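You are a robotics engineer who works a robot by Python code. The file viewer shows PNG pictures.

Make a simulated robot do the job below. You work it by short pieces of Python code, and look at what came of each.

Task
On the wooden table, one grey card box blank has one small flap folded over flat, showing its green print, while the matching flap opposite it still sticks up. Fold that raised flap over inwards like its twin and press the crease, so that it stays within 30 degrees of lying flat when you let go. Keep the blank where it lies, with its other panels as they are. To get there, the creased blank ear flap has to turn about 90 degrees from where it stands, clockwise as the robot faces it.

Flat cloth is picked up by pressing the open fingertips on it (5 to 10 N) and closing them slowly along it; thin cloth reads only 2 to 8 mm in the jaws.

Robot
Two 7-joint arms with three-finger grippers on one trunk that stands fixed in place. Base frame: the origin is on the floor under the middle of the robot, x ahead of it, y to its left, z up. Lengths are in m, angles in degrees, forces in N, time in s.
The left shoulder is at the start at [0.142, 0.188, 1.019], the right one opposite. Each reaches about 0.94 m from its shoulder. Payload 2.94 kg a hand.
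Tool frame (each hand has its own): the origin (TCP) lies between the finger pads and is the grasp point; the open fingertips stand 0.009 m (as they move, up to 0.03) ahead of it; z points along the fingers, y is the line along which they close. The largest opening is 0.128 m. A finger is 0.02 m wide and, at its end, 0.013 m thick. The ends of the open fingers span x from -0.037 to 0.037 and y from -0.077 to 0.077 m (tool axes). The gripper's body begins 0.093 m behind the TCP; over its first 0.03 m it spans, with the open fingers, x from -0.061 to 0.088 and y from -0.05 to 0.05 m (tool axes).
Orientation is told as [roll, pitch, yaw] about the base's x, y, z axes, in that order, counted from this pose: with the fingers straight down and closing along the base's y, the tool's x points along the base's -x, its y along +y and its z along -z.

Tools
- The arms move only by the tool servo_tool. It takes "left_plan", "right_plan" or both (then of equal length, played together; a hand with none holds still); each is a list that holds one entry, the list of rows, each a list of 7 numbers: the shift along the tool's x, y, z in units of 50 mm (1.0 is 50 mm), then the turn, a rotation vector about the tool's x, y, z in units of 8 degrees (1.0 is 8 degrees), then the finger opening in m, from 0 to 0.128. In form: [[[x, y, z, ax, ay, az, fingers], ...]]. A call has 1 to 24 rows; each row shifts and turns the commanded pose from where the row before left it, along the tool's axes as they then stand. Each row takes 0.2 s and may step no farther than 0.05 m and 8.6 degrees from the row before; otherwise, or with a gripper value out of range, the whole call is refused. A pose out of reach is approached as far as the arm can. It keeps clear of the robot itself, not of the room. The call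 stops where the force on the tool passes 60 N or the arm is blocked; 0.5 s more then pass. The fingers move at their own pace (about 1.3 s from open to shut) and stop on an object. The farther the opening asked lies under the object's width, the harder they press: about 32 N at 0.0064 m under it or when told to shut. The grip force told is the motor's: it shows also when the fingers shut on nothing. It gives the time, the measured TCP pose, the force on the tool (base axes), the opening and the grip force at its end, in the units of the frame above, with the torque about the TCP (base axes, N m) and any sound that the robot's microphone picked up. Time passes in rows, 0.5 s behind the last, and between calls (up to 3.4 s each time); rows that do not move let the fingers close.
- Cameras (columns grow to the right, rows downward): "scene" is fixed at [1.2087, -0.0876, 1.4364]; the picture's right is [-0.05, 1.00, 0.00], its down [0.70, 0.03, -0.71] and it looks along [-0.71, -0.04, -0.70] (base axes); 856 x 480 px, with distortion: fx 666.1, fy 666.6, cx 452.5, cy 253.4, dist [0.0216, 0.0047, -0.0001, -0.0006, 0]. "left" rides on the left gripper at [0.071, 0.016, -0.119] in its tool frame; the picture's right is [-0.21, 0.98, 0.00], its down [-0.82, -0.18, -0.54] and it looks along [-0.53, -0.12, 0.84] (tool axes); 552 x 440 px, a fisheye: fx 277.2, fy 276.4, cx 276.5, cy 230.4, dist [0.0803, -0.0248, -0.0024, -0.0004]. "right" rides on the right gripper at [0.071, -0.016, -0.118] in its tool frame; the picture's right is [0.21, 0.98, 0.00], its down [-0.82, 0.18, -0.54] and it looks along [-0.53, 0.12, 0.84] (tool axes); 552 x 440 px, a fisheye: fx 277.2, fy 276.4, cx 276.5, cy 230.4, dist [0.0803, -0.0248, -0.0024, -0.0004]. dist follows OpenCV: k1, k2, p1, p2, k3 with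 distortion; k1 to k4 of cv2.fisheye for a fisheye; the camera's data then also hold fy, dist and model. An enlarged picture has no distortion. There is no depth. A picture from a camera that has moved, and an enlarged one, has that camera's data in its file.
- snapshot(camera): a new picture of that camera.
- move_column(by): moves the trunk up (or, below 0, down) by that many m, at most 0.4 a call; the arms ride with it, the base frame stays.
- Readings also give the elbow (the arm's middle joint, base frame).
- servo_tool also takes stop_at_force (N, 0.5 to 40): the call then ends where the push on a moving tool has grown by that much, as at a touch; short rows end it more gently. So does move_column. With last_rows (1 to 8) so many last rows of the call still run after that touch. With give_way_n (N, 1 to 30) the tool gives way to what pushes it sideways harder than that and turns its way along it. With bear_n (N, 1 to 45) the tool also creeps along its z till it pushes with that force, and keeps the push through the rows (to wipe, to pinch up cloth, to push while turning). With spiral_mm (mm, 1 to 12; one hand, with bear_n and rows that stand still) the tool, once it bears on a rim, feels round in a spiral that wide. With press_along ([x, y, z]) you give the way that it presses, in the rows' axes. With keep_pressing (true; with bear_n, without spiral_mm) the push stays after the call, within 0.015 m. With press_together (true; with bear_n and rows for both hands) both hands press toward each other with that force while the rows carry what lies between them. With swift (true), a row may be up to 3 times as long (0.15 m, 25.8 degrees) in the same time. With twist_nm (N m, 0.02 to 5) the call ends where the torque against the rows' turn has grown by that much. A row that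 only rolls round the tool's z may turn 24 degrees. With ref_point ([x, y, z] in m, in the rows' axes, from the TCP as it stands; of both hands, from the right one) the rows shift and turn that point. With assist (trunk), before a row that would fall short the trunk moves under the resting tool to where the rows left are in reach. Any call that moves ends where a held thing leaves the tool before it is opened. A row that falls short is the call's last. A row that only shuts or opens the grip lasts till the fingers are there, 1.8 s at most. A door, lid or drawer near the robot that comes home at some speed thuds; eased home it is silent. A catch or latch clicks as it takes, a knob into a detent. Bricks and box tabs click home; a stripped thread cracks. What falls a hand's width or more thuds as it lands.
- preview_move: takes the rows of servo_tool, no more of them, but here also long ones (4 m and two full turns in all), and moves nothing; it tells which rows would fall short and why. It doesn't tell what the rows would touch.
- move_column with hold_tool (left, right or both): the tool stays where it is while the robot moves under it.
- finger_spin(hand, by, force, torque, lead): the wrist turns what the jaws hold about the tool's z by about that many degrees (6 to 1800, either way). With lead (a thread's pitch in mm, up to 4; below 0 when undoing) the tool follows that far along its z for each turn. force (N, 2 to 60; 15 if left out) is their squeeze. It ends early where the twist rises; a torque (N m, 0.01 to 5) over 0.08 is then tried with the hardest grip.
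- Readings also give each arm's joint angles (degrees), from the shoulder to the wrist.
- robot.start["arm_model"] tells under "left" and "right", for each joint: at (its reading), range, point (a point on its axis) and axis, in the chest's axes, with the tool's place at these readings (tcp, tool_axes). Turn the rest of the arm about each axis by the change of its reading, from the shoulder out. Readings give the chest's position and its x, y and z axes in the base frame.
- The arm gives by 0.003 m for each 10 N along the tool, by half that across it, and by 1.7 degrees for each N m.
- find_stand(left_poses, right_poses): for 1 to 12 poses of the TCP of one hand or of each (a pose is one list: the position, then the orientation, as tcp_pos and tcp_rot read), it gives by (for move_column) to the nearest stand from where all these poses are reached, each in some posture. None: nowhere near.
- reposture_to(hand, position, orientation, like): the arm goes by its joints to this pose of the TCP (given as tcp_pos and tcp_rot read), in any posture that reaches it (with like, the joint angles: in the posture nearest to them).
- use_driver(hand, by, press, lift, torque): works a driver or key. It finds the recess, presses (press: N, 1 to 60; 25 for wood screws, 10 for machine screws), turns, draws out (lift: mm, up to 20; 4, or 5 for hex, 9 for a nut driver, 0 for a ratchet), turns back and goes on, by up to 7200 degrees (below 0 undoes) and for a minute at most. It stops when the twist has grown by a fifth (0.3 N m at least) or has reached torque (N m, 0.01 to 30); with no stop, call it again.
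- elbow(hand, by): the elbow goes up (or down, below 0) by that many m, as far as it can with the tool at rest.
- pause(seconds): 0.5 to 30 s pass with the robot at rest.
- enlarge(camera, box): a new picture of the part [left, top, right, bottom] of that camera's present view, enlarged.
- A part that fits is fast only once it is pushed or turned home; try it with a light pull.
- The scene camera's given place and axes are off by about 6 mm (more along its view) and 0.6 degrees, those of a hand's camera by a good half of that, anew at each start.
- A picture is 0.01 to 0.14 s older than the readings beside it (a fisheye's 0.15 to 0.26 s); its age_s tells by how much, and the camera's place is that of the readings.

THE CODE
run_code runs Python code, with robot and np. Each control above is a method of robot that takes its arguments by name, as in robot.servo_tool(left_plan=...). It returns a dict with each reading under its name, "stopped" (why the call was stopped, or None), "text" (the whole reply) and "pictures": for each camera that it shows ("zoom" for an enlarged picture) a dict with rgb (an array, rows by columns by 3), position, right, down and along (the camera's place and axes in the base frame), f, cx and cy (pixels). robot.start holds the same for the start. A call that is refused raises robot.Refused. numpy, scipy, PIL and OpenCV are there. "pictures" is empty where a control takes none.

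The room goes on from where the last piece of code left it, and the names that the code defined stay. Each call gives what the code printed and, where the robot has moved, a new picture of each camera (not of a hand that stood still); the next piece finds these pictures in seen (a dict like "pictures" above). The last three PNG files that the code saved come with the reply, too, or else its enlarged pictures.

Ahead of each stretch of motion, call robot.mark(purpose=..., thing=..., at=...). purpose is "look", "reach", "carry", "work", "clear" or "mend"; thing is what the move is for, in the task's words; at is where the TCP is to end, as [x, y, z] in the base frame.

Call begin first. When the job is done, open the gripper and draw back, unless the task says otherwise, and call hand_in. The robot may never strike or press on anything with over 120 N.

Request:
begin()

```text
The code runs in /workdir/runs/start0.
t: 0.0
left_tcp_pos: [0.6475, 0.1435, 0.9986]
left_tcp_rot: [0.0, 0.0, 0.0]
left_ft_force: [-0.5, 0.1, -0.5]
left_wrist_torque: [0.0, -0.03, 0.0]
left_grip_width: 0.128
left_grasp_force: 0.1
left_joint angles: [129.2, 64.4, -55.3, 86.7, 98.6, -115.2, 55.1]
left_elbow: [0.4493, 0.3723, 1.09]
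right_tcp_pos: [0.5702, -0.3935, 1.0393]
right_tcp_rot: [0.0, 0.0, 0.1]
right_ft_force: [-0.6, 0.6, 0.1]
right_wrist_torque: [-0.03, 0.0, 0.0]
right_grip_width: 0.1281
right_grasp_force: 0.1
right_joint angles: [145.7, 13.8, 78.7, 89.8, 74.3, 115.2, 101.4]
right_elbow: [0.4802, -0.1028, 1.1244]
trunk travel left (down, up): [-0.215, 0.332]
chest position: [0.0927, -0.001, 1.0157]
chest axes: [[0.779, -0.0002, -0.627], [0.0002, 1.0, 0.0], [0.627, -0.0001, 0.779]]
at 0 s; pictures: scene, right, left
```

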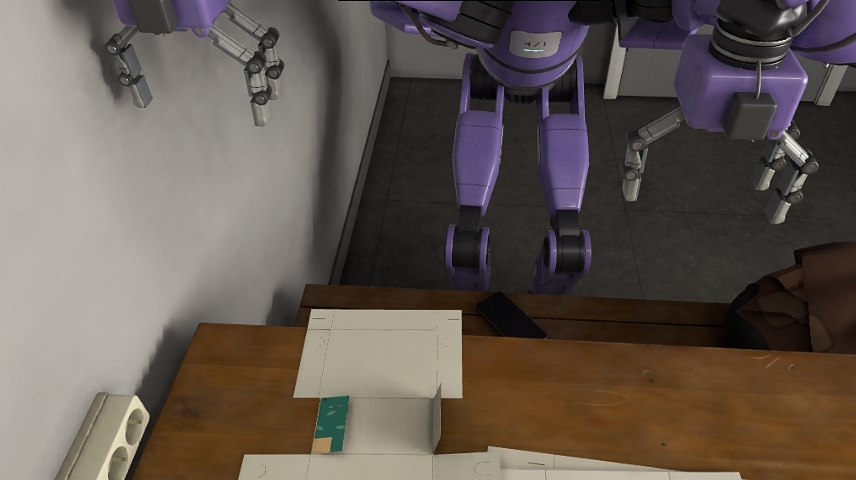

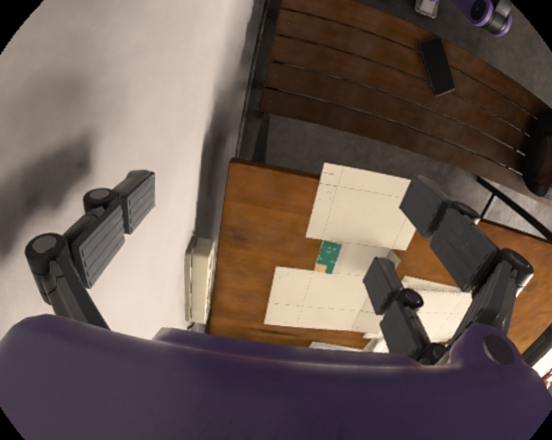

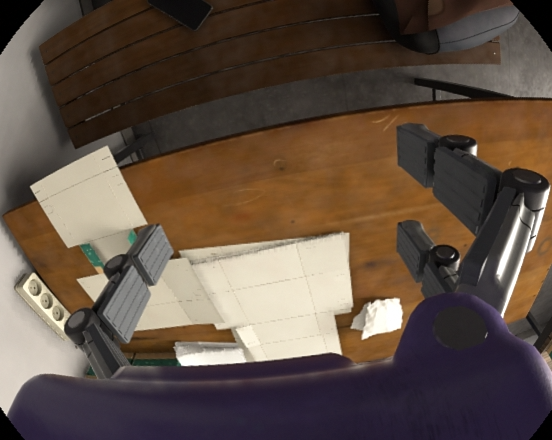

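```python
print(robot.start.keys())
for k,v in robot.start['pictures'].items():
    print(k,{a:b for a,b in v.items() if a!='rgb'})
z1=robot.enlarge(camera='scene',box=[280,360,490,480])
print({a:b for a,b in z1['pictures']['zoom'].items() if a!='rgb'})
z2=robot.enlarge(camera='right',box=[290,200,430,310])
z3=robot.enlarge(camera='left',box=[60,200,200,310])
print(robot.start['arm_model'])
```

```text
dict_keys(['stopped', 'text', 't', 'left_tcp_pos', 'left_tcp_rot', 'left_ft_force', 'left_wrist_torque', 'left_grip_width', 'left_grasp_force', 'left_joint angles', 'left_elbow', 'right_tcp_pos', 'right_tcp_rot', 'right_ft_force', 'right_wrist_torque', 'right_grip_width', 'right_grasp_force', 'right_joint angles', 'right_elbow', 'trunk travel left (down, up)', 'chest position', 'chest axes', 'pictures', 'arm_model'])
scene {'position': array([ 1.2087, -0.0876,  1.4364]), 'right': array([-0.0491,  0.9988,  0.    ]), 'down': array([ 0.7003,  0.0344, -0.713 ]), 'along': array([-0.7121, -0.035 , -0.7012]), 'f': 666.1, 'cx': 452.5, 'cy': 253.4, 'fy': 666.6, 'dist': array([ 0.0216,  0.0047, -0.0001, -0.0006,  0.    ]), 'model': 'radial', 'age_s': 0.025}
right {'position': array([ 0.5001, -0.4094,  1.1575]), 'right': array([-0.2151,  0.9765,  0.0014]), 'down': array([0.8212, 0.1801, 0.5414]), 'along': array([ 0.5285,  0.1176, -0.8408]), 'f': 277.2, 'cx': 276.5, 'cy': 230.4, 'fy': 276.4, 'dist': array([ 0.0803, -0.0248, -0.0024, -0.0004]), 'model': 'fisheye', 'age_s': 0.211}
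left {'position': array([0.5756, 0.1578, 1.1167]), 'right': array([ 2.140e-01,  9.768e-01, -2.000e-04]), 'down': array([ 0.8216, -0.1799,  0.541 ]), 'along': array([ 0.5284, -0.1159, -0.841 ]), 'f': 277.2, 'cx': 276.5, 'cy': 230.4, 'fy': 276.4, 'dist': array([ 0.0803, -0.0248, -0.0024, -0.0004]), 'model': 'fisheye', 'age_s': 0.185}
{'position': array([ 1.2087, -0.0876,  1.4364]), 'right': array([-0.0491,  0.9988,  0.    ]), 'down': array([ 0.7003,  0.0344, -0.713 ]), 'along': array([-0.7121, -0.035 , -0.7012]), 'f': 2668.4, 'cx': 697.4, 'cy': -425.7, 'age_s': 0.052}
{'left': {'at': [129.24, 64.4, -55.28, 86.67, 98.55, -115.17, 55.07], 'range': [[-66.0, 170.0], [-23.0, 147.0], [-147.0, 147.0], [2.0, 144.0], [-164.0, 164.0], [-115.0, 115.0], [-172.0, 172.0]], 'point': [[0.02, 0.1256, 0.0], [0.0367, 0.1882, 0.0336], [0.0942, 0.2509, 0.1021], [0.2316, 0.3729, 0.2814], [0.2626, 0.3124, 0.3704], [0.2939, 0.1429, 0.5204], [0.3284, 0.1429, 0.4775]], 'axis': [[0.0, -0.9553, -0.2955], [-0.6325, -0.2289, 0.74], [-0.5262, -0.5741, -0.6274], [0.8436, -0.2596, -0.47], [-0.1373, 0.7419, -0.6563], [-0.6387, -0.5728, -0.5138], [-0.6268, 0.0, 0.7792]], 'slides': [False, False, False, False, False, False, False], 'tcp': [0.4431, 0.1429, 0.3349], 'tool_axes': [[-0.7792, -0.0002, -0.6268], [-0.0001, 1.0, -0.0001], [0.6268, 0.0, -0.7792]]}, 'right': {'at': [145.7, 13.76, 78.73, 89.82, 74.26, 115.16, 101.42], 'range': [[-66.0, 170.0], [-23.0, 147.0], [-147.0, 147.0], [2.0, 144.0], [-164.0, 164.0], [-115.0, 115.0], [-172.0, 172.0]], 'point': [[0.02, -0.1256, 0.0], [0.0322, -0.187, 0.0376], [0.0936, -0.1541, 0.1217], [0.2329, -0.1053, 0.3317], [0.2369, -0.1912, 0.4034], [0.208, -0.394, 0.5047], [0.2425, -0.3939, 0.4618]], 'axis': [[0.0, -0.9553, 0.2955], [0.8261, -0.1665, -0.5384], [0.5626, 0.3007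, 0.7701], [0.8167, -0.3468, -0.4612], [-0.1266, -0.8874, 0.4432], [0.7635, 0.1981, 0.6147], [0.627, 0.0006, -0.779]], 'slides': [False, False, False, False, False, False, False], 'tcp': [0.3572, -0.3938, 0.3193], 'tool_axes': [[-0.779, 0.0, -0.627], [-0.0004, 1.0, 0.0005], [0.627, 0.0006, -0.779]]}}
at 5 s; pictures: 002_zoom.png, 003_zoom.png, 004_zoom.png
```

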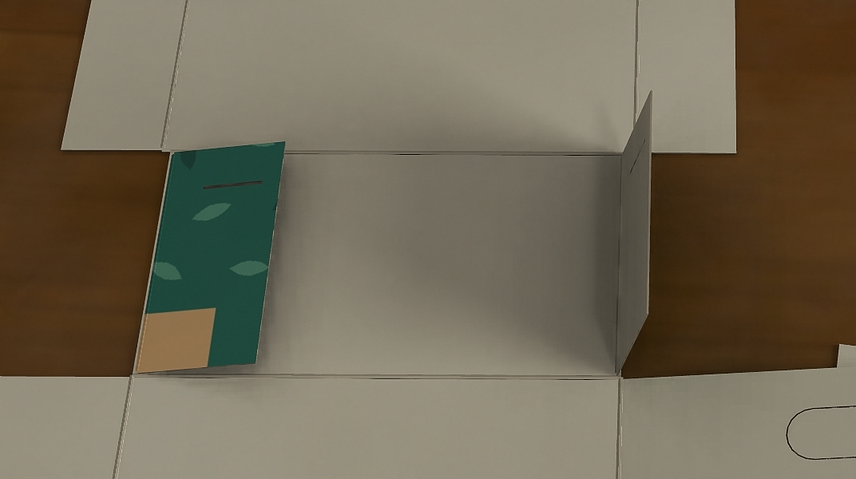

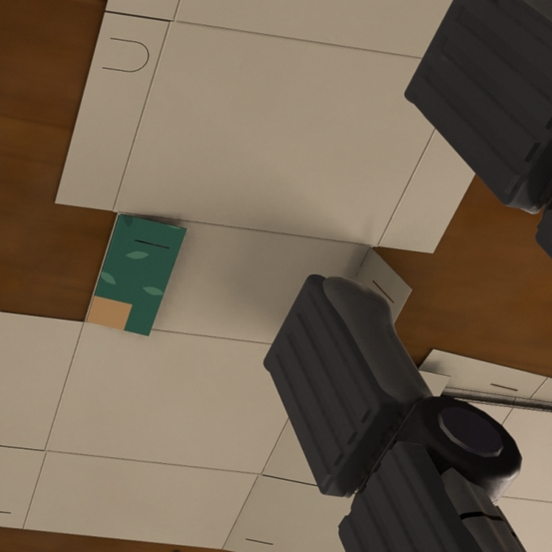

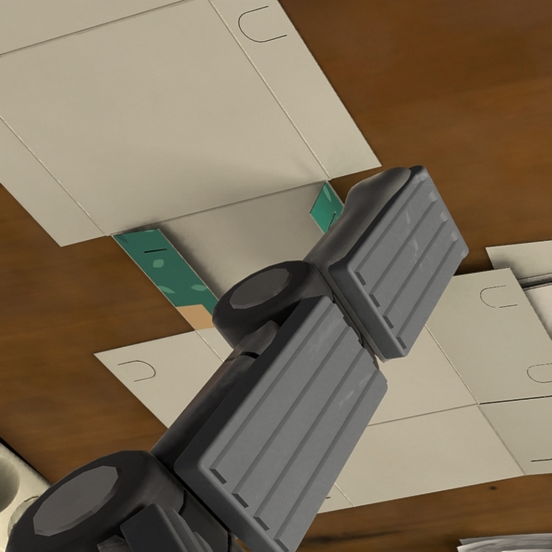

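```python
Z={'s':z1['pictures']['zoom'],'r':z2['pictures']['zoom'],'l':z3['pictures']['zoom']}
import cv2
def ray(c,uv):
    u,v=uv
    if 'dist' in c and c.get('model')=='fisheye':
        K=np.array([[c['f'],0,c['cx']],[0,c['fy'],c['cy']],[0,0,1]])
        x,y=cv2.fisheye.undistortPoints(np.array([[[u,v]]],float),K,np.array(c['dist']))[0,0]
    elif 'dist' in c:
        K=np.array([[c['f'],0,c['cx']],[0,c['fy'],c['cy']],[0,0,1]])
        x,y=cv2.undistortPoints(np.array([[[u,v]]],float),K,np.array(c['dist']))[0,0]
    else:
        x,y=(u-c['cx'])/c['f'],(v-c['cy'])/c['f']
    d=np.array(c['along'])+x*np.array(c['right'])+y*np.array(c['down'])
    return np.array(c['position']),d/np.linalg.norm(d)
def tri(obs):
    A=np.zeros((3,3));b=np.zeros(3);R=[]
    for c,uv in obs:
        o,d=ray(c,uv);M=np.eye(3)-np.outer(d,d);A+=M;b+=M@o;R.append((M,o))
    p=np.linalg.solve(A,b)
    return p,[round(float(np.linalg.norm(M@(p-o))*1000),1) for M,o in R]
def onz(c,uv,z):
    o,d=ray(c,uv);return o+d*(z-o[2])/d[2]
np.set_printoptions(precision=4,suppress=True)
P={'A':dict(s=(61,150),r=(56,202),l=(61,246)),'B':dict(s=(736,152),r=(433,253),l=(381,166)),
'hingeN':dict(s=(622,154),r=(371,247),l=(329,180)),'topN':dict(s=(651,91),r=(412,289),l=(309,213)),
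'twin tipN':dict(s=(285,141),r=(186,228),l=(160,228)),'twin hN':dict(s=(171,152),r=(119,213),l=(112,235)),
'twin tipF':dict(s=(256,363),r=(149,335)),'twin hF':dict(s=(135,373),r=(87,322))}
for k,v in P.items():
    print(k,*tri([(Z[c],uv) for c,uv in v.items()]), tri([(Z[c],uv) for c,uv in v.items() if c!='s']) if len(v)==3 else '')
z4=robot.enlarge(camera='scene',box=[180,280,600,480])
z5=robot.enlarge(camera='right',box=[220,140,460,360])
z6=robot.enlarge(camera='left',box=[10,130,290,380])
```

```text
A [ 0.7618 -0.3006  0.7468] [3.8, 3.6, 2.8] (array([ 0.7582, -0.2982,  0.7511]), [0.1, 0.1])
B [ 0.7512 -0.0969  0.7463] [4.2, 4.2, 2.6] (array([ 0.7476, -0.096 ,  0.7511]), [0.4, 0.4])
hingeN [ 0.7541 -0.1304  0.7458] [4.0, 4.0, 1.9] (array([ 0.7511, -0.1287,  0.7497]), [0.2, 0.2])
topN [ 0.7535 -0.1222  0.7799] [4.3, 4.0, 2.8] (array([ 0.7498, -0.1212,  0.7844]), [0.2, 0.2])
twin tipN [ 0.7594 -0.2322  0.7524] [3.4, 3.3, 2.1] (array([ 0.7565, -0.2305,  0.7559]), [0.0, 0.0])
twin hN [ 0.7611 -0.2671  0.7471] [3.7, 3.5, 2.7] (array([ 0.7577, -0.265 ,  0.7512]), [0.2, 0.2])
twin tipF [ 0.8341 -0.2271  0.7521] [3.6, 3.6] 
twin hF [ 0.8364 -0.2616  0.7473] [3.6, 3.6]
at 9 s; pictures: 005_zoom.png, 006_zoom.png, 007_zoom.png
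```

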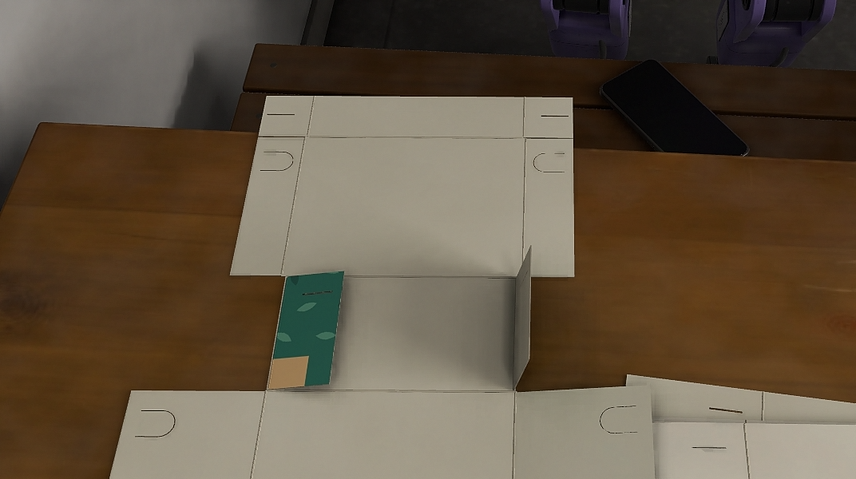

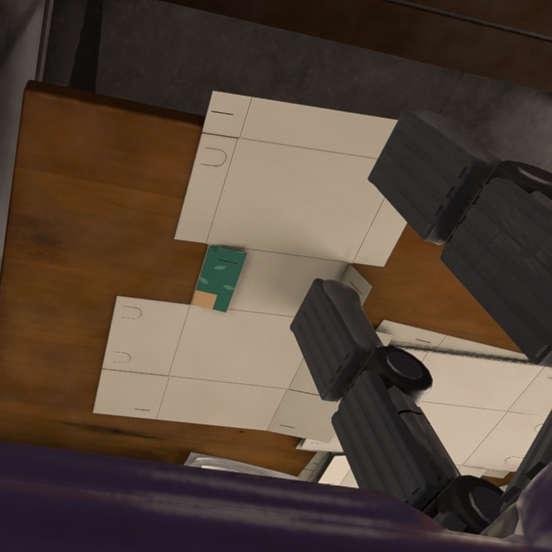

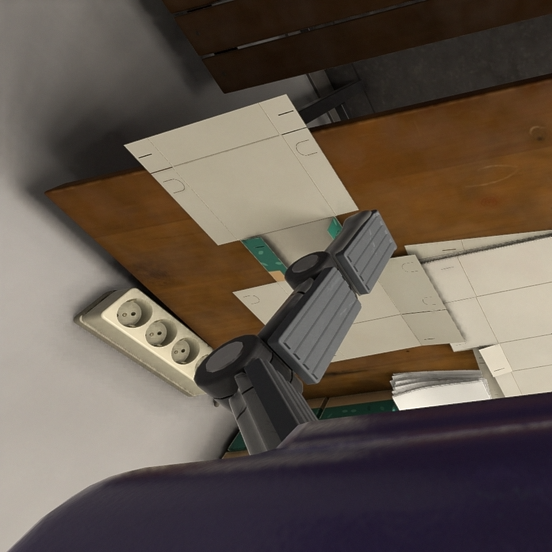

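```python
from scipy.spatial.transform import Rotation as Rot
S4=z4['pictures']['zoom'];R5=z5['pictures']['zoom'];L6=z6['pictures']['zoom']
zt=0.7505
for n,c,uv in [('tbl corner r',R5,(27,82)),('tbl edge r',R5,(203,117)),('blank near corner r',R5,(213,91)),('far corner r',R5,(93,412)),('far side corner',R5,(116,296)),
 ('tbl corner l',L6,(46,191)),('tbl edge l',L6,(311,127)),('tbl edge l2',L6,(550,79)),('blank near corner l',L6,(124,145)),('blank near corner2 l',L6,(287,94)),('side panel',L6,(415,255)),
 ('tbl corner s',S4,(38,123)),('tbl edge s',S4,(575,148)),('hingeN s',Z['s'],(622,154)),('hingeF s',Z['s'],(618,374)),('twin hN s',Z['s'],(171,152)),('twin hF s',Z['s'],(135,373)),('twin hN r',Z['r'],(119,213)),('twin hF r',Z['r'],(87,322)),
 ('A s',Z['s'],(61,150)),('B s',Z['s'],(736,152))]:
    print(n,onz(c,uv,zt))
R0=np.diag([-1.,1,-1])
def Rtool(rpy): return Rot.from_euler('xyz',rpy,degrees=True).as_matrix()@R0
for roll in (0,-15,-25,-35):
    print(roll,Rtool([roll,0,3])[:,2])
    r=robot.find_stand(left_poses=[[0.788,-0.08,0.80,roll,0,3],[0.79,-0.14,0.775,roll,0,3]],right_poses=[[0.71,-0.25,0.775,0,0,3]])
    print(r['text'])
```

```text
tbl corner r [ 0.6432 -0.4484  0.7505]
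tbl edge r [ 0.6412 -0.3077  0.7505]
blank near corner r [ 0.6192 -0.3065  0.7505]
far corner r [ 1.014  -0.3244  0.7505]
far side corner [ 0.8374 -0.3358  0.7505]
tbl corner l [ 0.6465 -0.4419  0.7505]
tbl edge l [ 0.6437 -0.0968  0.7505]
tbl edge l2 [0.6504 0.1584 0.7505]
blank near corner l [ 0.6184 -0.3059  0.7505]
blank near corner2 l [ 0.6081 -0.1019  0.7505]
side panel [ 0.8285 -0.0568  0.7505]
tbl corner s [ 0.6596 -0.4506  0.7505]
tbl edge s [ 0.663  -0.1013  0.7505]
hingeN s [ 0.7612 -0.1323  0.7505]
hingeF s [ 0.8333 -0.1284  0.7505]
twin hN s [ 0.7671 -0.2677  0.7505]
twin hF s [ 0.8396 -0.264   0.7505]
twin hN r [ 0.7584 -0.2647  0.7505]
twin hF r [ 0.8322 -0.2596  0.7505]
A s [ 0.7681 -0.3008  0.7505]
B s [ 0.7588 -0.0981  0.7505]
0 [ 0.  0. -1.]
by: None
-15 [ 0.0135 -0.2585 -0.9659]
by: None
-25 [ 0.0221 -0.422  -0.9063]
by: -0.1
-35 [ 0.03   -0.5728 -0.8192]
by: -0.2
at 10 s; pictures: scene
```

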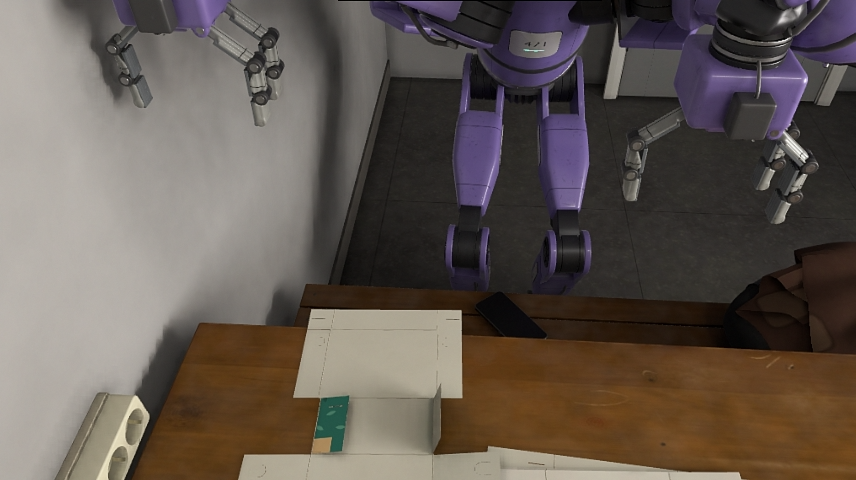

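```python
state=dict(robot.start)
def pose(h,st=None):
    st=st or state
    return np.array(st[h+'_tcp_pos'],float),Rtool(st[h+'_tcp_rot'])
def rows_from(p0,Ra,poses):
    rows=[];p=p0;R=Ra
    for q,Q,g in poses:
        d=R.T@(np.array(q)-p)/0.05
        w=Rot.from_matrix(R.T@Q).as_rotvec(degrees=True)/8
        rows.append([float(x) for x in (*d,*w,g)]);p=np.array(q);R=Q
    return rows
def lin(p0,Ra,p1,Rb,n,g):
    w=Rot.from_matrix(Ra.T@Rb).as_rotvec()
    return [(p0+(np.array(p1)-p0)*t,Ra@Rot.from_rotvec(w*t).as_matrix(),g) for t in np.linspace(0,1,n+1)[1:]]
pl,Rl=pose('left');pr,Rr=pose('right')
tipT=np.array([0,0.013,0.028])
for rpy in ([-20,0,3],[-25,0,3],[-30,0,3],[-35,0,3],[-45,0,3]):
    Q=Rtool(rpy)
    a=np.array([0.787,-0.08,0.775])-Q@tipT;b=np.array([0.789,-0.135,0.752])-Q@tipT
    ps=lin(pl,Rl,a,Q,12,0)+lin(a,Q,b,Q,4,0)
    print(rpy,b,robot.preview_move(left_plan=[rows_from(pl,Rl,ps)])['text'])
for p,rpy in (([0.70,-0.25,0.778],[0,0,3]),([0.789,-0.10,0.778],[0,0,3]),([0.789,-0.10,0.778],[-15,0,3])):
    ps=lin(pr,Rr,np.array(p),Rtool(rpy),12,0)
    print(p,rpy,robot.preview_move(right_plan=[rows_from(pr,Rr,ps)])['text'])
```

```text
[-20, 0, 3] [ 0.7891 -0.1376  0.7828] every row is in reach
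[-25, 0, 3] [ 0.789  -0.1349  0.7829] every row is in reach
[-30, 0, 3] [ 0.7889 -0.1323  0.7827] every row is in reach
[-35, 0, 3] [ 0.7887 -0.1296  0.7824] every row is in reach
[-45, 0, 3] [ 0.7884 -0.1244  0.781 ] every row is in reach
[0.7, -0.25, 0.778] [0, 0, 3] every row is in reach
[0.789, -0.1, 0.778] [0, 0, 3] right hand would fall short: row 6 (row 6: the arm would meet the robot's body; short by 0.036 m and 0.0 degrees; another posture of the arm reaches the last pose; with assist the robot looks for a place from which the rows are in reach)
[0.789, -0.1, 0.778] [-15, 0, 3] right hand would fall short: row 5, 6, 7, 8, 9, 10, 11, 12 (row 5: the arm would meet the robot's body; short by 0.037 m and 1.0 degrees; another posture of the arm reaches the last pose; with assist the robot looks for a place from which the rows are in reach)
at 10 s; pictures: scene
```

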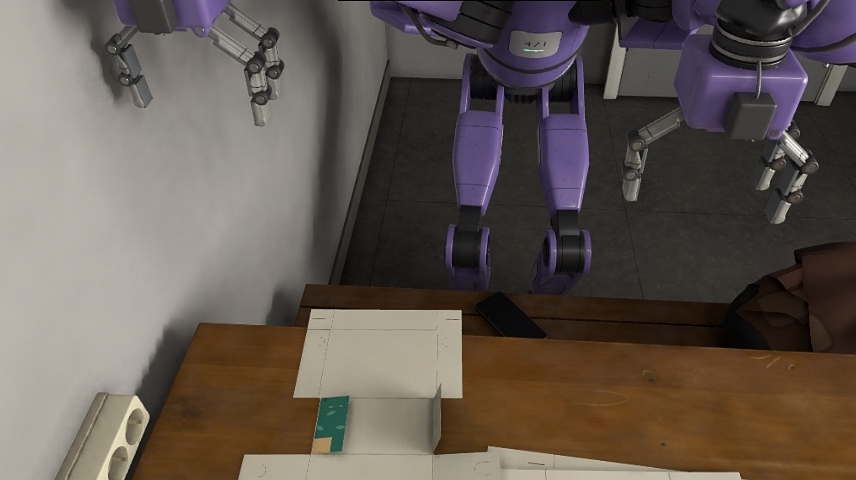

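```python
def ease(p0,Ra,p1,Rb,n,g,bow=np.zeros(3)):
    w=Rot.from_matrix(Ra.T@Rb).as_rotvec();out=[]
    for t in np.linspace(0,1,n+1)[1:]:
        s=t*t*(3-2*t)
        out.append((p0+(np.array(p1)-p0)*s+4*s*(1-s)*np.array(bow),Ra@Rot.from_rotvec(w*s).as_matrix(),g))
    return out
QR=Rtool([0,0,3]);hR=np.array([0.70,-0.25,0.805])
for rpy in ([-20,0,3],[-25,0,3],[-30,0,3]):
    QL=Rtool(rpy)
    hL=np.array([0.786,-0.07,0.785])-QL@tipT
    b=np.array([0.789,-0.137,0.752])-QL@tipT
    L=ease(pl,Rl,hL,QL,13,0,[0,0,0.03])+lin(hL,QL,b,QL,4,0)+lin(b,QL,b+[0.02,0,-0.005],QL,2,0)
    Rr_=ease(pr,Rr,hR,QR,13,0,[0,0,0.03])+lin(hR,QR,hR-[0,0,0.03],QR,2,0)+[(hR-[0,0,0.03],QR,0)]*4
    r=robot.preview_move(left_plan=[rows_from(pl,Rl,L)],right_plan=[rows_from(pr,Rr,Rr_)])
    print(rpy,hL,r['text'])
print(r.keys())
```

```text
[-20, 0, 3] [ 0.7861 -0.0726  0.8158] left hand would fall short: row 19 (row 19: the arm is stretched; short by 0.01 m and 0.0 degrees; the last pose is in reach with the trunk moved by -0.05 m; with assist the robot looks for a place from which the rows are in reach)
[-25, 0, 3] [ 0.786  -0.0699  0.8159] every row is in reach
[-30, 0, 3] [ 0.7859 -0.0673  0.8157] every row is in reach
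dict_keys(['stopped', 'text', 'every row is in reach', 'pictures'])
at 10 s; pictures: scene
```

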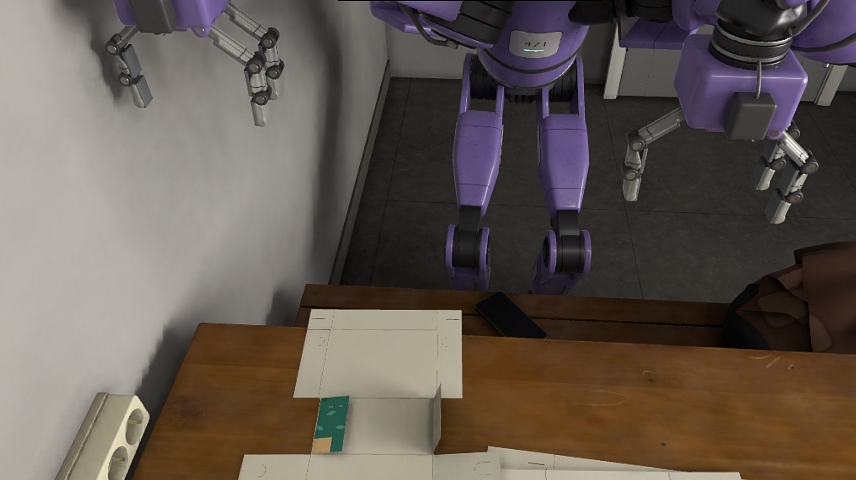

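```python
QL=Rtool([-25,0,3])
hL=np.array([0.786,-0.07,0.778])-QL@tipT
hR=np.array([0.70,-0.25,0.80])
L=ease(pl,Rl,hL,QL,14,0,[0,0,0.03]);Rr_=ease(pr,Rr,hR,QR,14,0,[0,0,0.03])
robot.mark(purpose='reach',thing='raised flap of the grey card box blank (left hand), and the blank to hold it down (right hand)',at=hL.tolist())
state=robot.servo_tool(left_plan=[rows_from(pl,Rl,L)],right_plan=[rows_from(pr,Rr,Rr_)])
print(state['text'])
```

```text
t: 11.8
left_tcp_pos: [0.6608, 0.1184, 0.9884]
left_tcp_rot: [-2.8, 0.1, 0.5]
left_ft_force: [0.4, 0.4, 1.0]
left_wrist_torque: [-0.06, 0.01, 0.02]
left_grip_width: 0.0
left_grasp_force: 0.1
left_joint angles: [130.4, 62.4, -58.8, 83.8, 99.7, -110.4, 54.9]
left_elbow: [0.4582, 0.3625, 1.0948]
right_tcp_pos: [0.5844, -0.3786, 1.0263]
right_tcp_rot: [-0.3, 0.0, 0.4]
right_ft_force: [-0.8, -0.5, 0.1]
right_wrist_torque: [0.0, -0.01, -0.02]
right_grip_width: 0.0
right_grasp_force: 0.0
right_joint angles: [158.6, 10.9, 97.4, 90.2, 63.7, 99.4, 109.5]
right_elbow: [0.4442, -0.0802, 1.1934]
left joints allow a turn about the tool's z of: [220.0, -20.0]
right joints allow a turn about the tool's z of: [0.0, -50.0]
trunk travel left (down, up): [-0.217, 0.331]
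chest position: [0.0917, -0.0001, 1.0168]
chest axes: [[0.7801, -0.0002, -0.6257], [0.0001, 1.0, -0.0002], [0.6257, 0.0001, 0.7801]]
stops so far: 1
stopped in row 5 (right hand): the arm was blocked (arm near the robot's body); the commanded pose is now the measured one
at 12 s; pictures: scene, right, left
```

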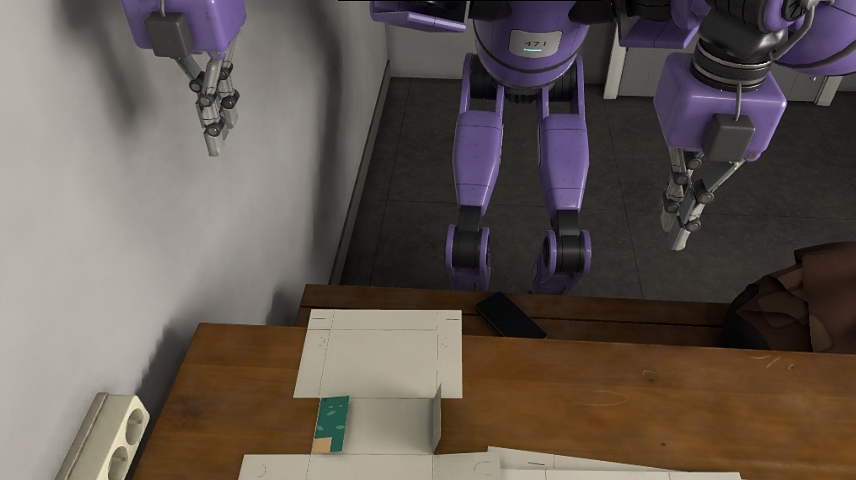

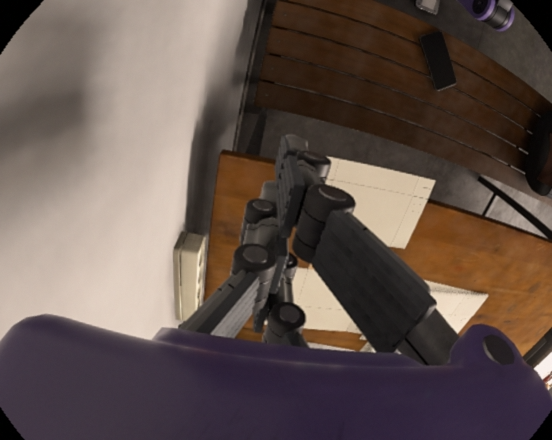

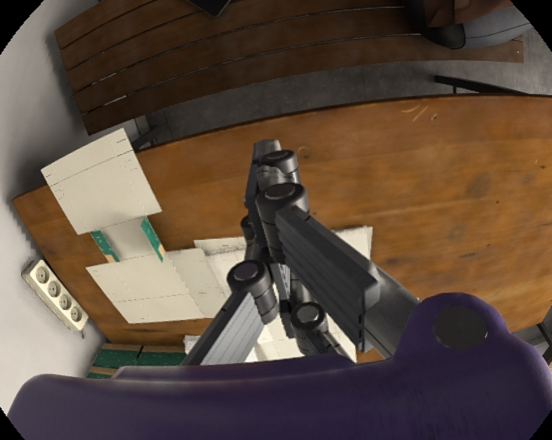

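```python
pl,Rl=pose('left');pr,Rr=pose('right')
for bow in ([0,0,0],[0,0,-0.03],[0,0.03,0],[0.03,0,0],[0,-0.03,0]):
    Rr_=ease(pr,Rr,hR,QR,14,0,bow)
    print(bow,robot.preview_move(right_plan=[rows_from(pr,Rr,Rr_)])['text'])
print('lin',robot.preview_move(right_plan=[rows_from(pr,Rr,lin(pr,Rr,hR,QR,10,0))])['text'])
z7=robot.enlarge(camera='left',box=[80,190,190,290])
am=robot.start['arm_model']
def fk(h,q,st=None):
    st=st or state;m=am[h]
    R=np.eye(3);t=np.zeros(3);pts=[]
    for a,p,q0,qi in zip(m['axis'],m['point'],m['at'],q):
        a=np.array(a);p=np.array(p);pts.append(R@p+t)
        Ri=Rot.from_rotvec(a/np.linalg.norm(a)*np.radians(qi-q0)).as_matrix()
        t=t+R@(p-Ri@p);R=R@Ri
    C=np.array(st['chest axes']).T;c=np.array(st['chest position'])
    return C@(R@np.array(m['tcp'])+t)+c,C@R@np.array(m['tool_axes']).T,[C@p+c for p in pts]
print(fk('right',state['right_joint angles']))
```

```text
[0, 0, 0] every row is in reach
[0, 0, -0.03] every row is in reach
[0, 0.03, 0] every row is in reach
[0.03, 0, 0] every row is in reach
[0, -0.03, 0] every row is in reach
lin every row is in reach
(array([ 0.5849, -0.3781,  1.0265]), array([[-1.    , -0.0076,  0.0021],
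       [-0.0076,  1.    , -0.0025],
       [-0.0021, -0.0025, -1.    ]]), [array([ 0.1073, -0.1257,  1.0043]), array([ 0.1384, -0.1864,  1.0304]), array([ 0.2274, -0.1451,  1.0782]), array([ 0.4459, -0.0778,  1.1949]), array([ 0.5076, -0.1657,  1.2265]), array([ 0.5845, -0.3775,  1.2645]), array([ 0.5845, -0.3776,  1.2094])])
at 16 s; pictures: scene, 034_zoom.png
```

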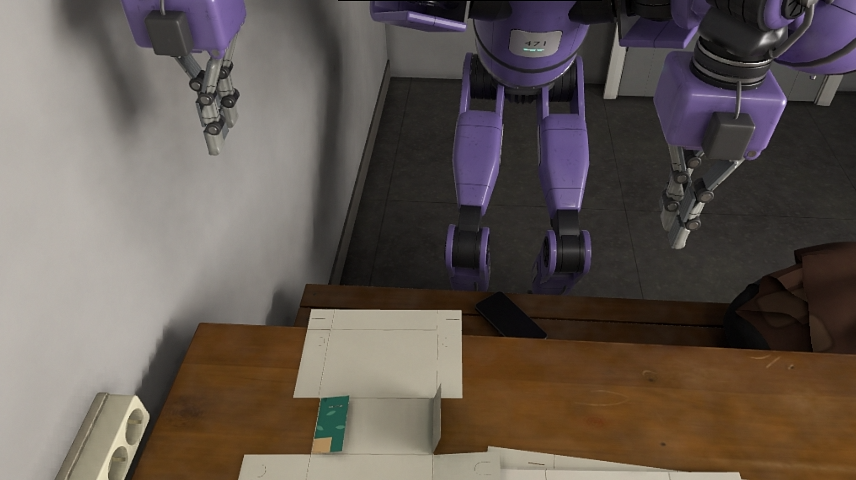

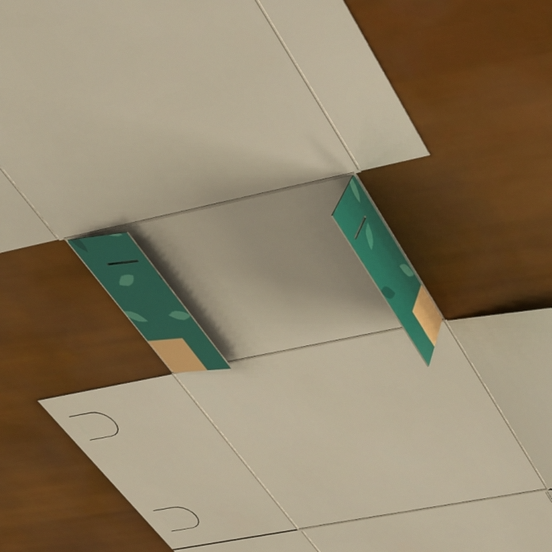

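```python
L7=z7['pictures']['zoom']
print('hN',onz(L7,(355,174),zt),'hF',onz(L7,(443,320),zt),'topN',onz(L7,(332,213),0.7845),'topF',onz(L7,(429,365),0.7845))
print('twin',onz(L7,(67,239),zt),onz(L7,(173,373),zt))
sp=robot.start['pictures']
for uv in [(391,78),(365,185),(341,282)]: print('floor/baseboard',onz(sp['scene'],uv,0))
for uv in [(268,5),(255,80),(243,150)]: print('r floor/baseboard',onz(sp['right'],uv,0))
from scipy.optimize import least_squares
def ik(h,p,Q,q0,phi=None):
    lo,hi=np.array(am[h]['range']).T
    def sw(pts):
        s,e,w=pts[1],pts[3],pts[5];a=(w-s)/np.linalg.norm(w-s)
        up=np.array([0,0,1.])-a*a[2];up/=np.linalg.norm(up);lf=np.cross(up,a)
        return np.degrees(np.arctan2((e-s)@lf,(e-s)@up))
    def f(q):
        pp,RR,pts=fk(h,q)
        return np.r_[(pp-p)*1000,Rot.from_matrix(Q.T@RR).as_rotvec(degrees=True)*3,(sw(pts)-phi)]
    r=least_squares(f,np.clip(q0,lo+.1,hi-.1),bounds=(lo,hi));return r.x,r.cost,fk(h,r.x)[2][3]
q=np.array(state['right_joint angles'])
for phi in (90,70,50,30,10,-10,-30,-50,-70,-90):
    q,c,e=ik('right',hR,QR,q,phi);print(phi,q.round(0),round(c,2),e)
z8=robot.enlarge(camera='left',box=[10,240,110,345]);z9=robot.enlarge(camera='right',box=[140,220,240,330]);z10=robot.enlarge(camera='scene',box=[20,370,220,480])
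```

```text
hN [ 0.7514 -0.1291  0.7505] hF [ 0.8252 -0.126   0.7505] topN [ 0.7497 -0.1199  0.7845] topF [ 0.8231 -0.1163  0.7845]
twin [ 0.758  -0.2647  0.7505] [ 0.832  -0.262   0.7505]
floor/baseboard [-1.2829 -0.4678  0.    ]
floor/baseboard [-0.5693 -0.4755  0.    ]
floor/baseboard [-0.114  -0.4813  0.    ]
r floor/baseboard [ 0.2625 -0.4923  0.    ]
r floor/baseboard [ 0.5611 -0.4803  0.    ]
r floor/baseboard [ 0.8581 -0.4755  0.    ]
90 [137.  -5. 104.  84.  89.  91. 127.] 0.0 [ 0.4611 -0.0118  1.0309]
70 [149.   1. 123.  84.  75.  77. 129.] 0.0 [ 0.4579 -0.0246  1.1045]
50 [158.   9. 141.  83.  58.  64. 135.] 0.0 [ 0.4526 -0.0612  1.1684]
30 [161.  14. 147.  83.  51.  60. 138.] 78.91 [ 0.4505 -0.0816  1.1884]
10 [161.  14. 147.  83.  52.  61. 137.] 525.63 [ 0.451  -0.0846  1.1894]
-10 [161.  15. 147.  83.  52.  61. 137.] 1366.81 [ 0.4514 -0.0874  1.1904]
-30 [161.  15. 147.  83.  52.  61. 137.] 2602.43 [ 0.4517 -0.0902  1.1915]
-50 [161.  15. 147.  83.  52.  62. 136.] 4232.46 [ 0.4519 -0.0929  1.1927]
-70 [161.  16. 147.  83.  52.  62. 136.] 6256.86 [ 0.452  -0.0956  1.194 ]
-90 [161.  16. 147.  83.  53.  62. 135.] 8675.52 [ 0.4521 -0.0982  1.1954]
at 18 s; pictures: 036_zoom.png, 037_zoom.png, 038_zoom.png
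```

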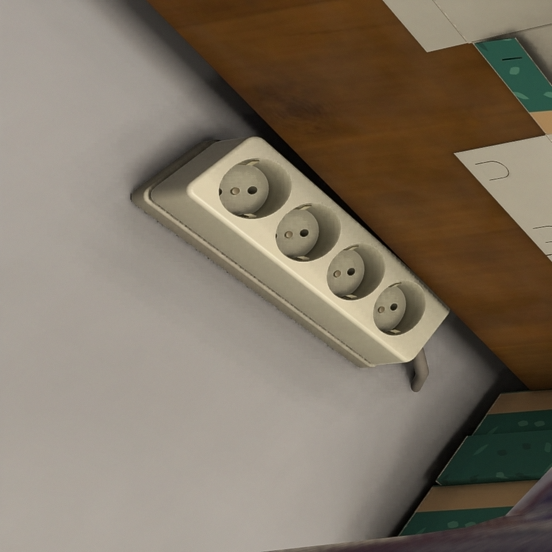

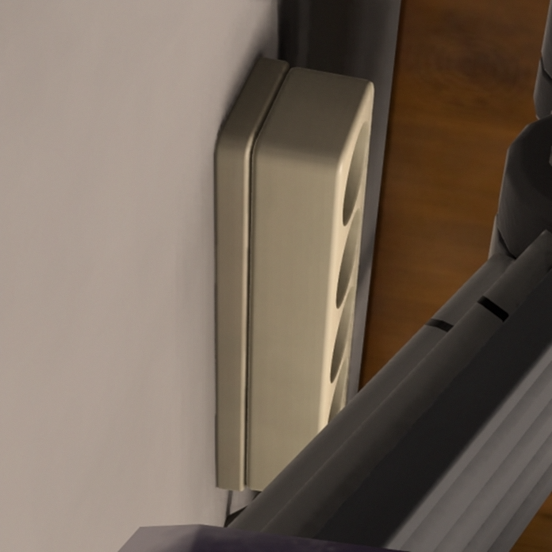

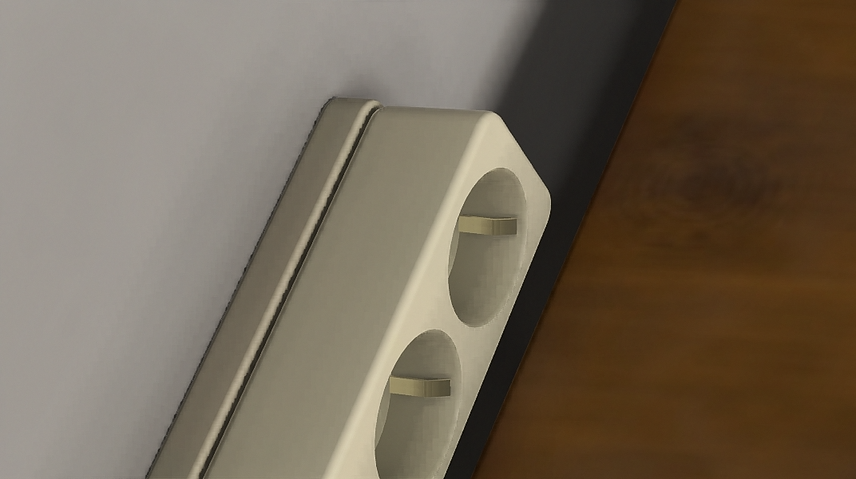

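```python
def bez(p0,Ra,c,p1,Rb,n,g):
    w=Rot.from_matrix(Ra.T@Rb).as_rotvec();out=[];c=np.array(c);p1=np.array(p1)
    for t in np.linspace(0,1,n+1)[1:]:
        s=t*t*(3-2*t)
        out.append(((1-s)**2*p0+2*s*(1-s)*c+s*s*p1,Ra@Rot.from_rotvec(w*s).as_matrix(),g))
    return out
hR=np.array([0.708,-0.252,0.80])
for dy in (0,0.03,0.06,0.1):
    Rr_=bez(pr,Rr,[0.69,-0.36+dy,0.87],hR+[0,dy,0],QR,16,0)
    L=ease(pl,Rl,hL,QL,16,0,[0,0,0.02])
    print(dy,robot.preview_move(right_plan=[rows_from(pr,Rr,Rr_)])['text'],'|',robot.preview_move(left_plan=[rows_from(pl,Rl,L)],right_plan=[rows_from(pr,Rr,Rr_)])['text'])
```

```text
0 every row is in reach | every row is in reach
0.03 every row is in reach | every row is in reach
0.06 every row is in reach | every row is in reach
0.1 every row is in reach | every row is in reach
at 22 s; pictures: scene
```

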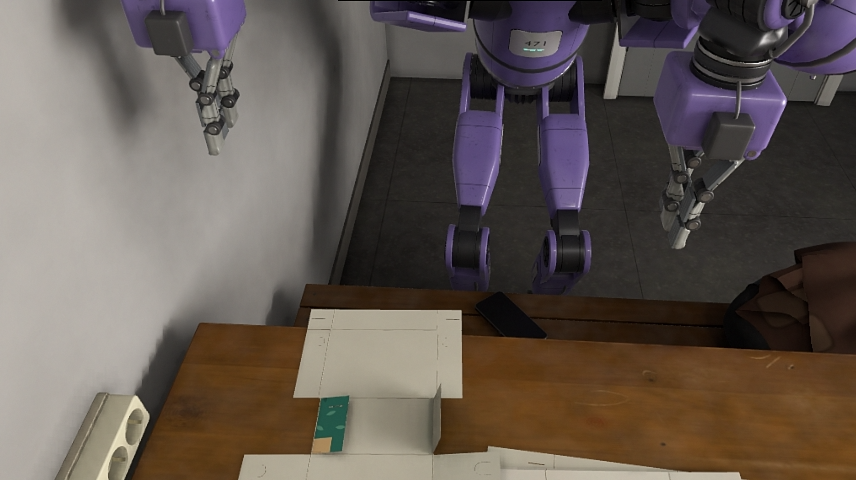

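```python
Rr_=bez(pr,Rr,[0.68,-0.37,0.86],hR,QR,16,0)
L=ease(pl,Rl,hL,QL,16,0,[0,0,0.02])
robot.mark(purpose='reach',thing='raised flap of the grey card box blank (left hand), and the blank to hold it down (right hand)',at=hL.tolist())
state=robot.servo_tool(left_plan=[rows_from(pl,Rl,L)],right_plan=[rows_from(pr,Rr,Rr_)])
print(state['text'])
```

```text
t: 26.1
left_tcp_pos: [0.7863, -0.0697, 0.8108]
left_tcp_rot: [-24.8, 0.1, 2.9]
left_ft_force: [0.0, -0.9, 0.5]
left_wrist_torque: [0.04, -0.03, 0.04]
left_grip_width: 0.0
left_grasp_force: 0.2
left_joint angles: [120.1, 36.0, -61.0, 50.6, 96.1, -80.2, 42.1]
left_elbow: [0.5042, 0.2215, 0.9921]
right_tcp_pos: [0.7077, -0.2518, 0.7992]
right_tcp_rot: [0.3, -0.1, 3.4]
right_ft_force: [0.6, -0.9, -0.3]
right_wrist_torque: [0.05, 0.01, 0.0]
right_grip_width: 0.0
right_grasp_force: 0.1
right_joint angles: [158.6, 11.8, 143.3, 81.2, 55.1, 63.4, 136.4]
right_elbow: [0.4533, -0.0732, 1.1726]
left joints allow a turn about the tool's z of: [210.0, -130.0]
right joints allow a turn about the tool's z of: [0.0, -310.0]
trunk travel left (down, up): [-0.217, 0.331]
chest position: [0.092, 0.0001, 1.0159]
chest axes: [[0.7792, 0.0001, -0.6268], [0.0, 1.0, 0.0001], [0.6268, 0.0, 0.7792]]
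stops so far: 1
at 26 s; pictures: scene, right, left
```

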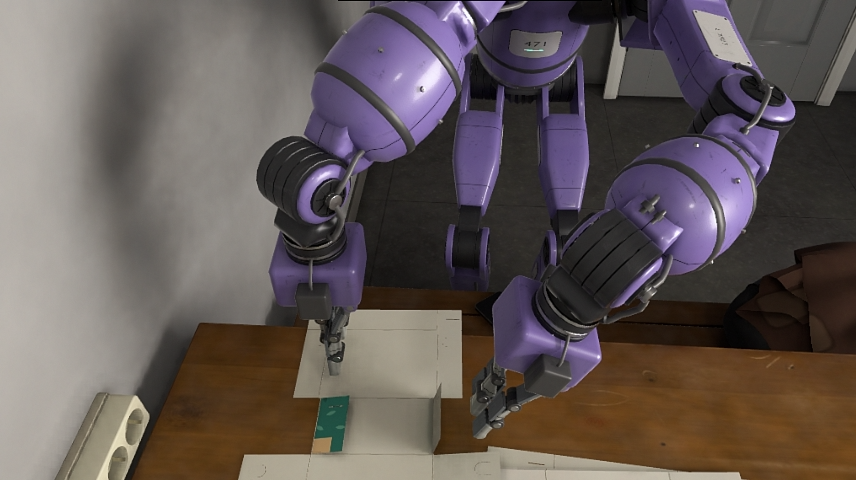

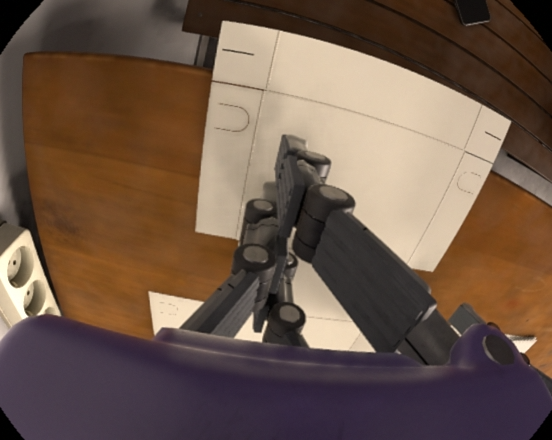

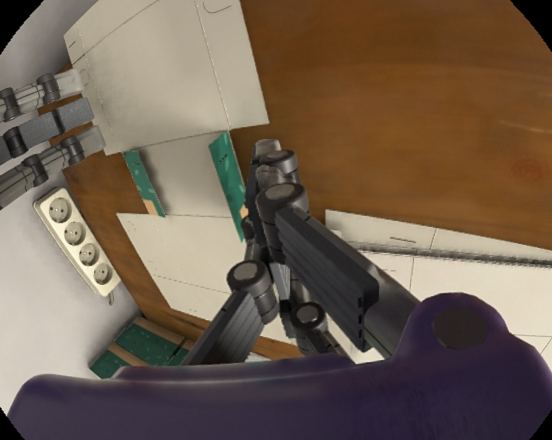

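```python
pr,Rr=pose('right')
robot.mark(purpose='work',thing='grey card box blank: hold it down where it lies',at=[0.708,-0.252,0.779])
state=robot.servo_tool(right_plan=[[[0,0,0.1,0,0,0,0]]*3+[[0,0,0.04,0,0,0,0]]*10],stop_at_force=3)
print(state['text'])
if state['stopped']:
    state=robot.servo_tool(right_plan=[[[0,0,0,0,0,0,0]]*3],bear_n=10,keep_pressing=True)
    print(state['text'])
za=robot.enlarge(camera='left',box=[170,100,330,260]);zb=robot.enlarge(camera='scene',box=[300,350,520,474])
```

```text
t: 29.6
left_tcp_pos: [0.7864, -0.0695, 0.8109]
left_tcp_rot: [-25.0, 0.3, 3.0]
left_ft_force: [0.4, 0.4, -0.6]
left_wrist_torque: [0.01, 0.02, -0.02]
left_grip_width: 0.0
left_grasp_force: 0.1
left_joint angles: [119.8, 36.1, -60.8, 50.7, 96.2, -80.0, 41.9]
left_elbow: [0.5069, 0.2202, 0.9923]
right_tcp_pos: [0.7072, -0.2514, 0.7808]
right_tcp_rot: [0.3, 0.0, 3.2]
right_ft_force: [0.4, 0.2, -0.2]
right_wrist_torque: [0.0, -0.01, 0.01]
right_grip_width: 0.0
right_grasp_force: 0.0
right_joint angles: [157.9, 13.3, 146.6, 81.3, 53.3, 60.0, 137.2]
right_elbow: [0.4573, -0.0785, 1.1742]
right joints allow a turn about the tool's z of: [0.0, -310.0]
trunk travel left (down, up): [-0.217, 0.331]
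chest position: [0.0914, -0.0005, 1.0157]
chest axes: [[0.7798, 0.0, -0.626], [0.0, 1.0, 0.0], [0.626, 0.0, 0.7798]]
stops so far: 1
at 30 s; pictures: scene, right, 051_zoom.png, 052_zoom.png
```

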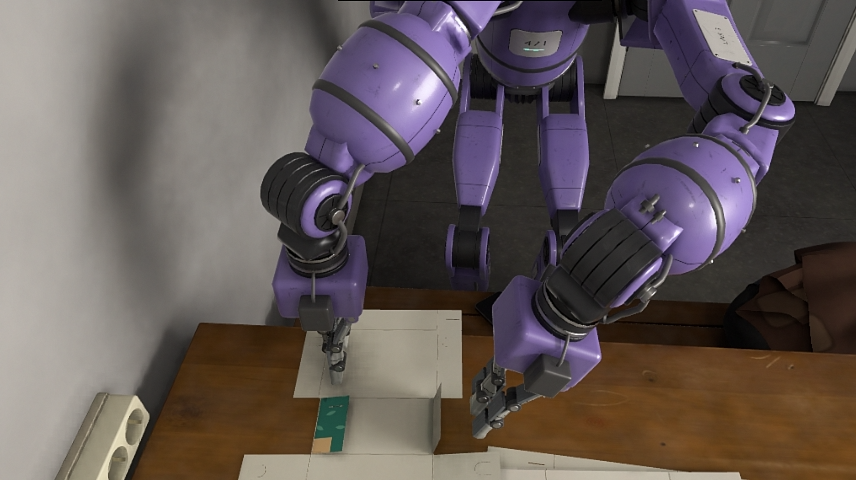

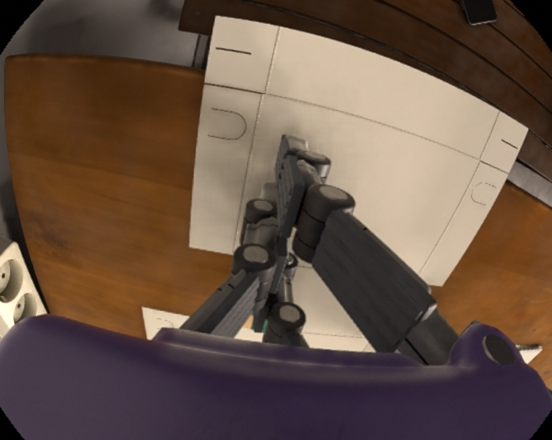

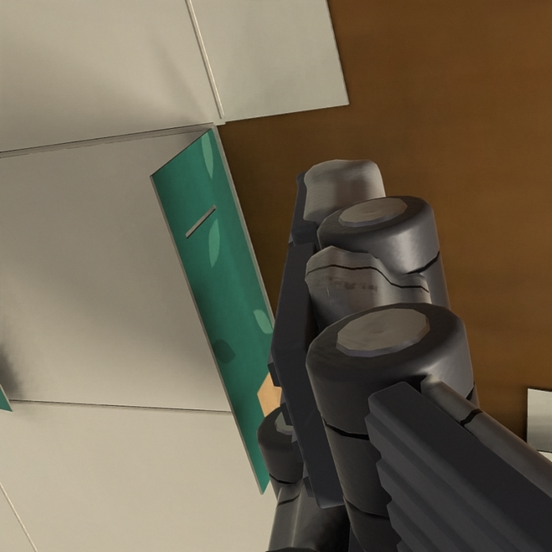

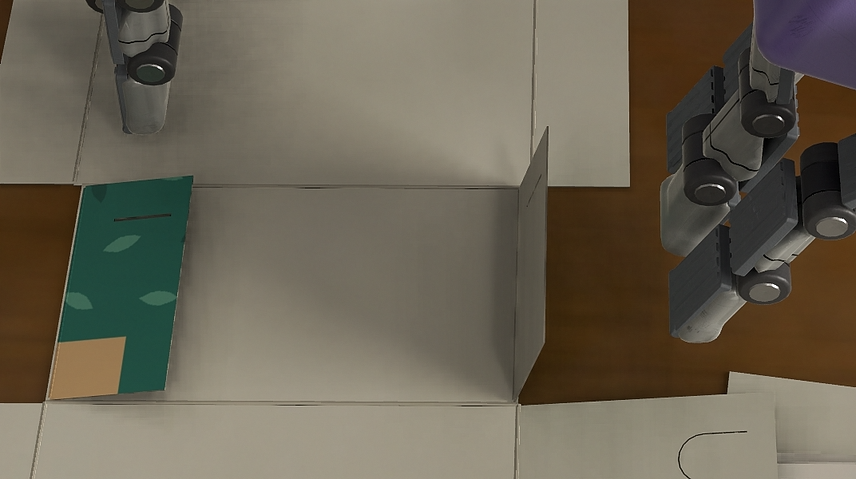

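```python
LA=za['pictures']['zoom']
print('hN',tri([(LA,(214,125)),(L7,(355,174)),(Z['r'],(371,247))]),onz(LA,(214,125),zt))
print('topN',tri([(LA,(151,176)),(L7,(332,213)),(Z['r'],(412,289))]))
print('B',tri([(LA,(349,104)),(L7,(430,154)),(Z['r'],(433,253))]))
print('hinge mid',onz(LA,(270,325),zt),'topF',onz(LA,(262,493),0.7845))
state=robot.servo_tool(right_plan=[[[0,0,0,0,0,0,0]]*3],bear_n=10,keep_pressing=True)
print(state['text'])
```

```text
hN (array([ 0.7511, -0.129 ,  0.7503]), [0.4, 0.4, 0.1]) [ 0.7507 -0.1286  0.7505]
topN (array([ 0.7504, -0.1206,  0.7836]), [0.4, 0.2, 0.2])
B (array([ 0.7483, -0.0954,  0.7503]), [0.3, 0.4, 0.6])
hinge mid [ 0.7984 -0.1274  0.7505] topF [ 0.8229 -0.1162  0.7845]
t: 35.0
left_tcp_pos: [0.786, -0.0693, 0.8112]
left_tcp_rot: [-25.1, 0.3, 3.0]
left_ft_force: [-0.4, -0.1, 0.0]
left_mean force: [0.19, -0.05, 0.14]
left_wrist_torque: [0.01, -0.01, 0.02]
left_grip_width: 0.0
left_grasp_force: 0.0
left_joint angles: [119.9, 36.1, -60.8, 50.7, 96.2, -80.0, 41.9]
left_elbow: [0.5048, 0.222, 0.9914]
right_tcp_pos: [0.7074, -0.2512, 0.7731]
right_tcp_rot: [0.2, -0.1, 2.9]
right_ft_force: [-0.5, 2.2, 5.6]
right_mean force: [0.34, 0.99, 4.64]
right_still pressing with: 10
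right_wrist_torque: [0.02, 0.09, -0.06]
right_grip_width: 0.0
right_grasp_force: 1.8
right_joint angles: [115.4, -3.9, 74.4, 81.9, 112.8, 109.2, 132.0]
right_elbow: [0.4615, -0.0435, 0.9169]
right joints allow a turn about the tool's z of: [20.0, -300.0]
trunk travel left (down, up): [-0.217, 0.331]
chest position: [0.091, -0.0002, 1.0152]
chest axes: [[0.7798, -0.0002, -0.626], [0.0, 1.0, -0.0003], [0.626, 0.0003, 0.7798]]
stops so far: 1
at 35 s; pictures: scene, right
```

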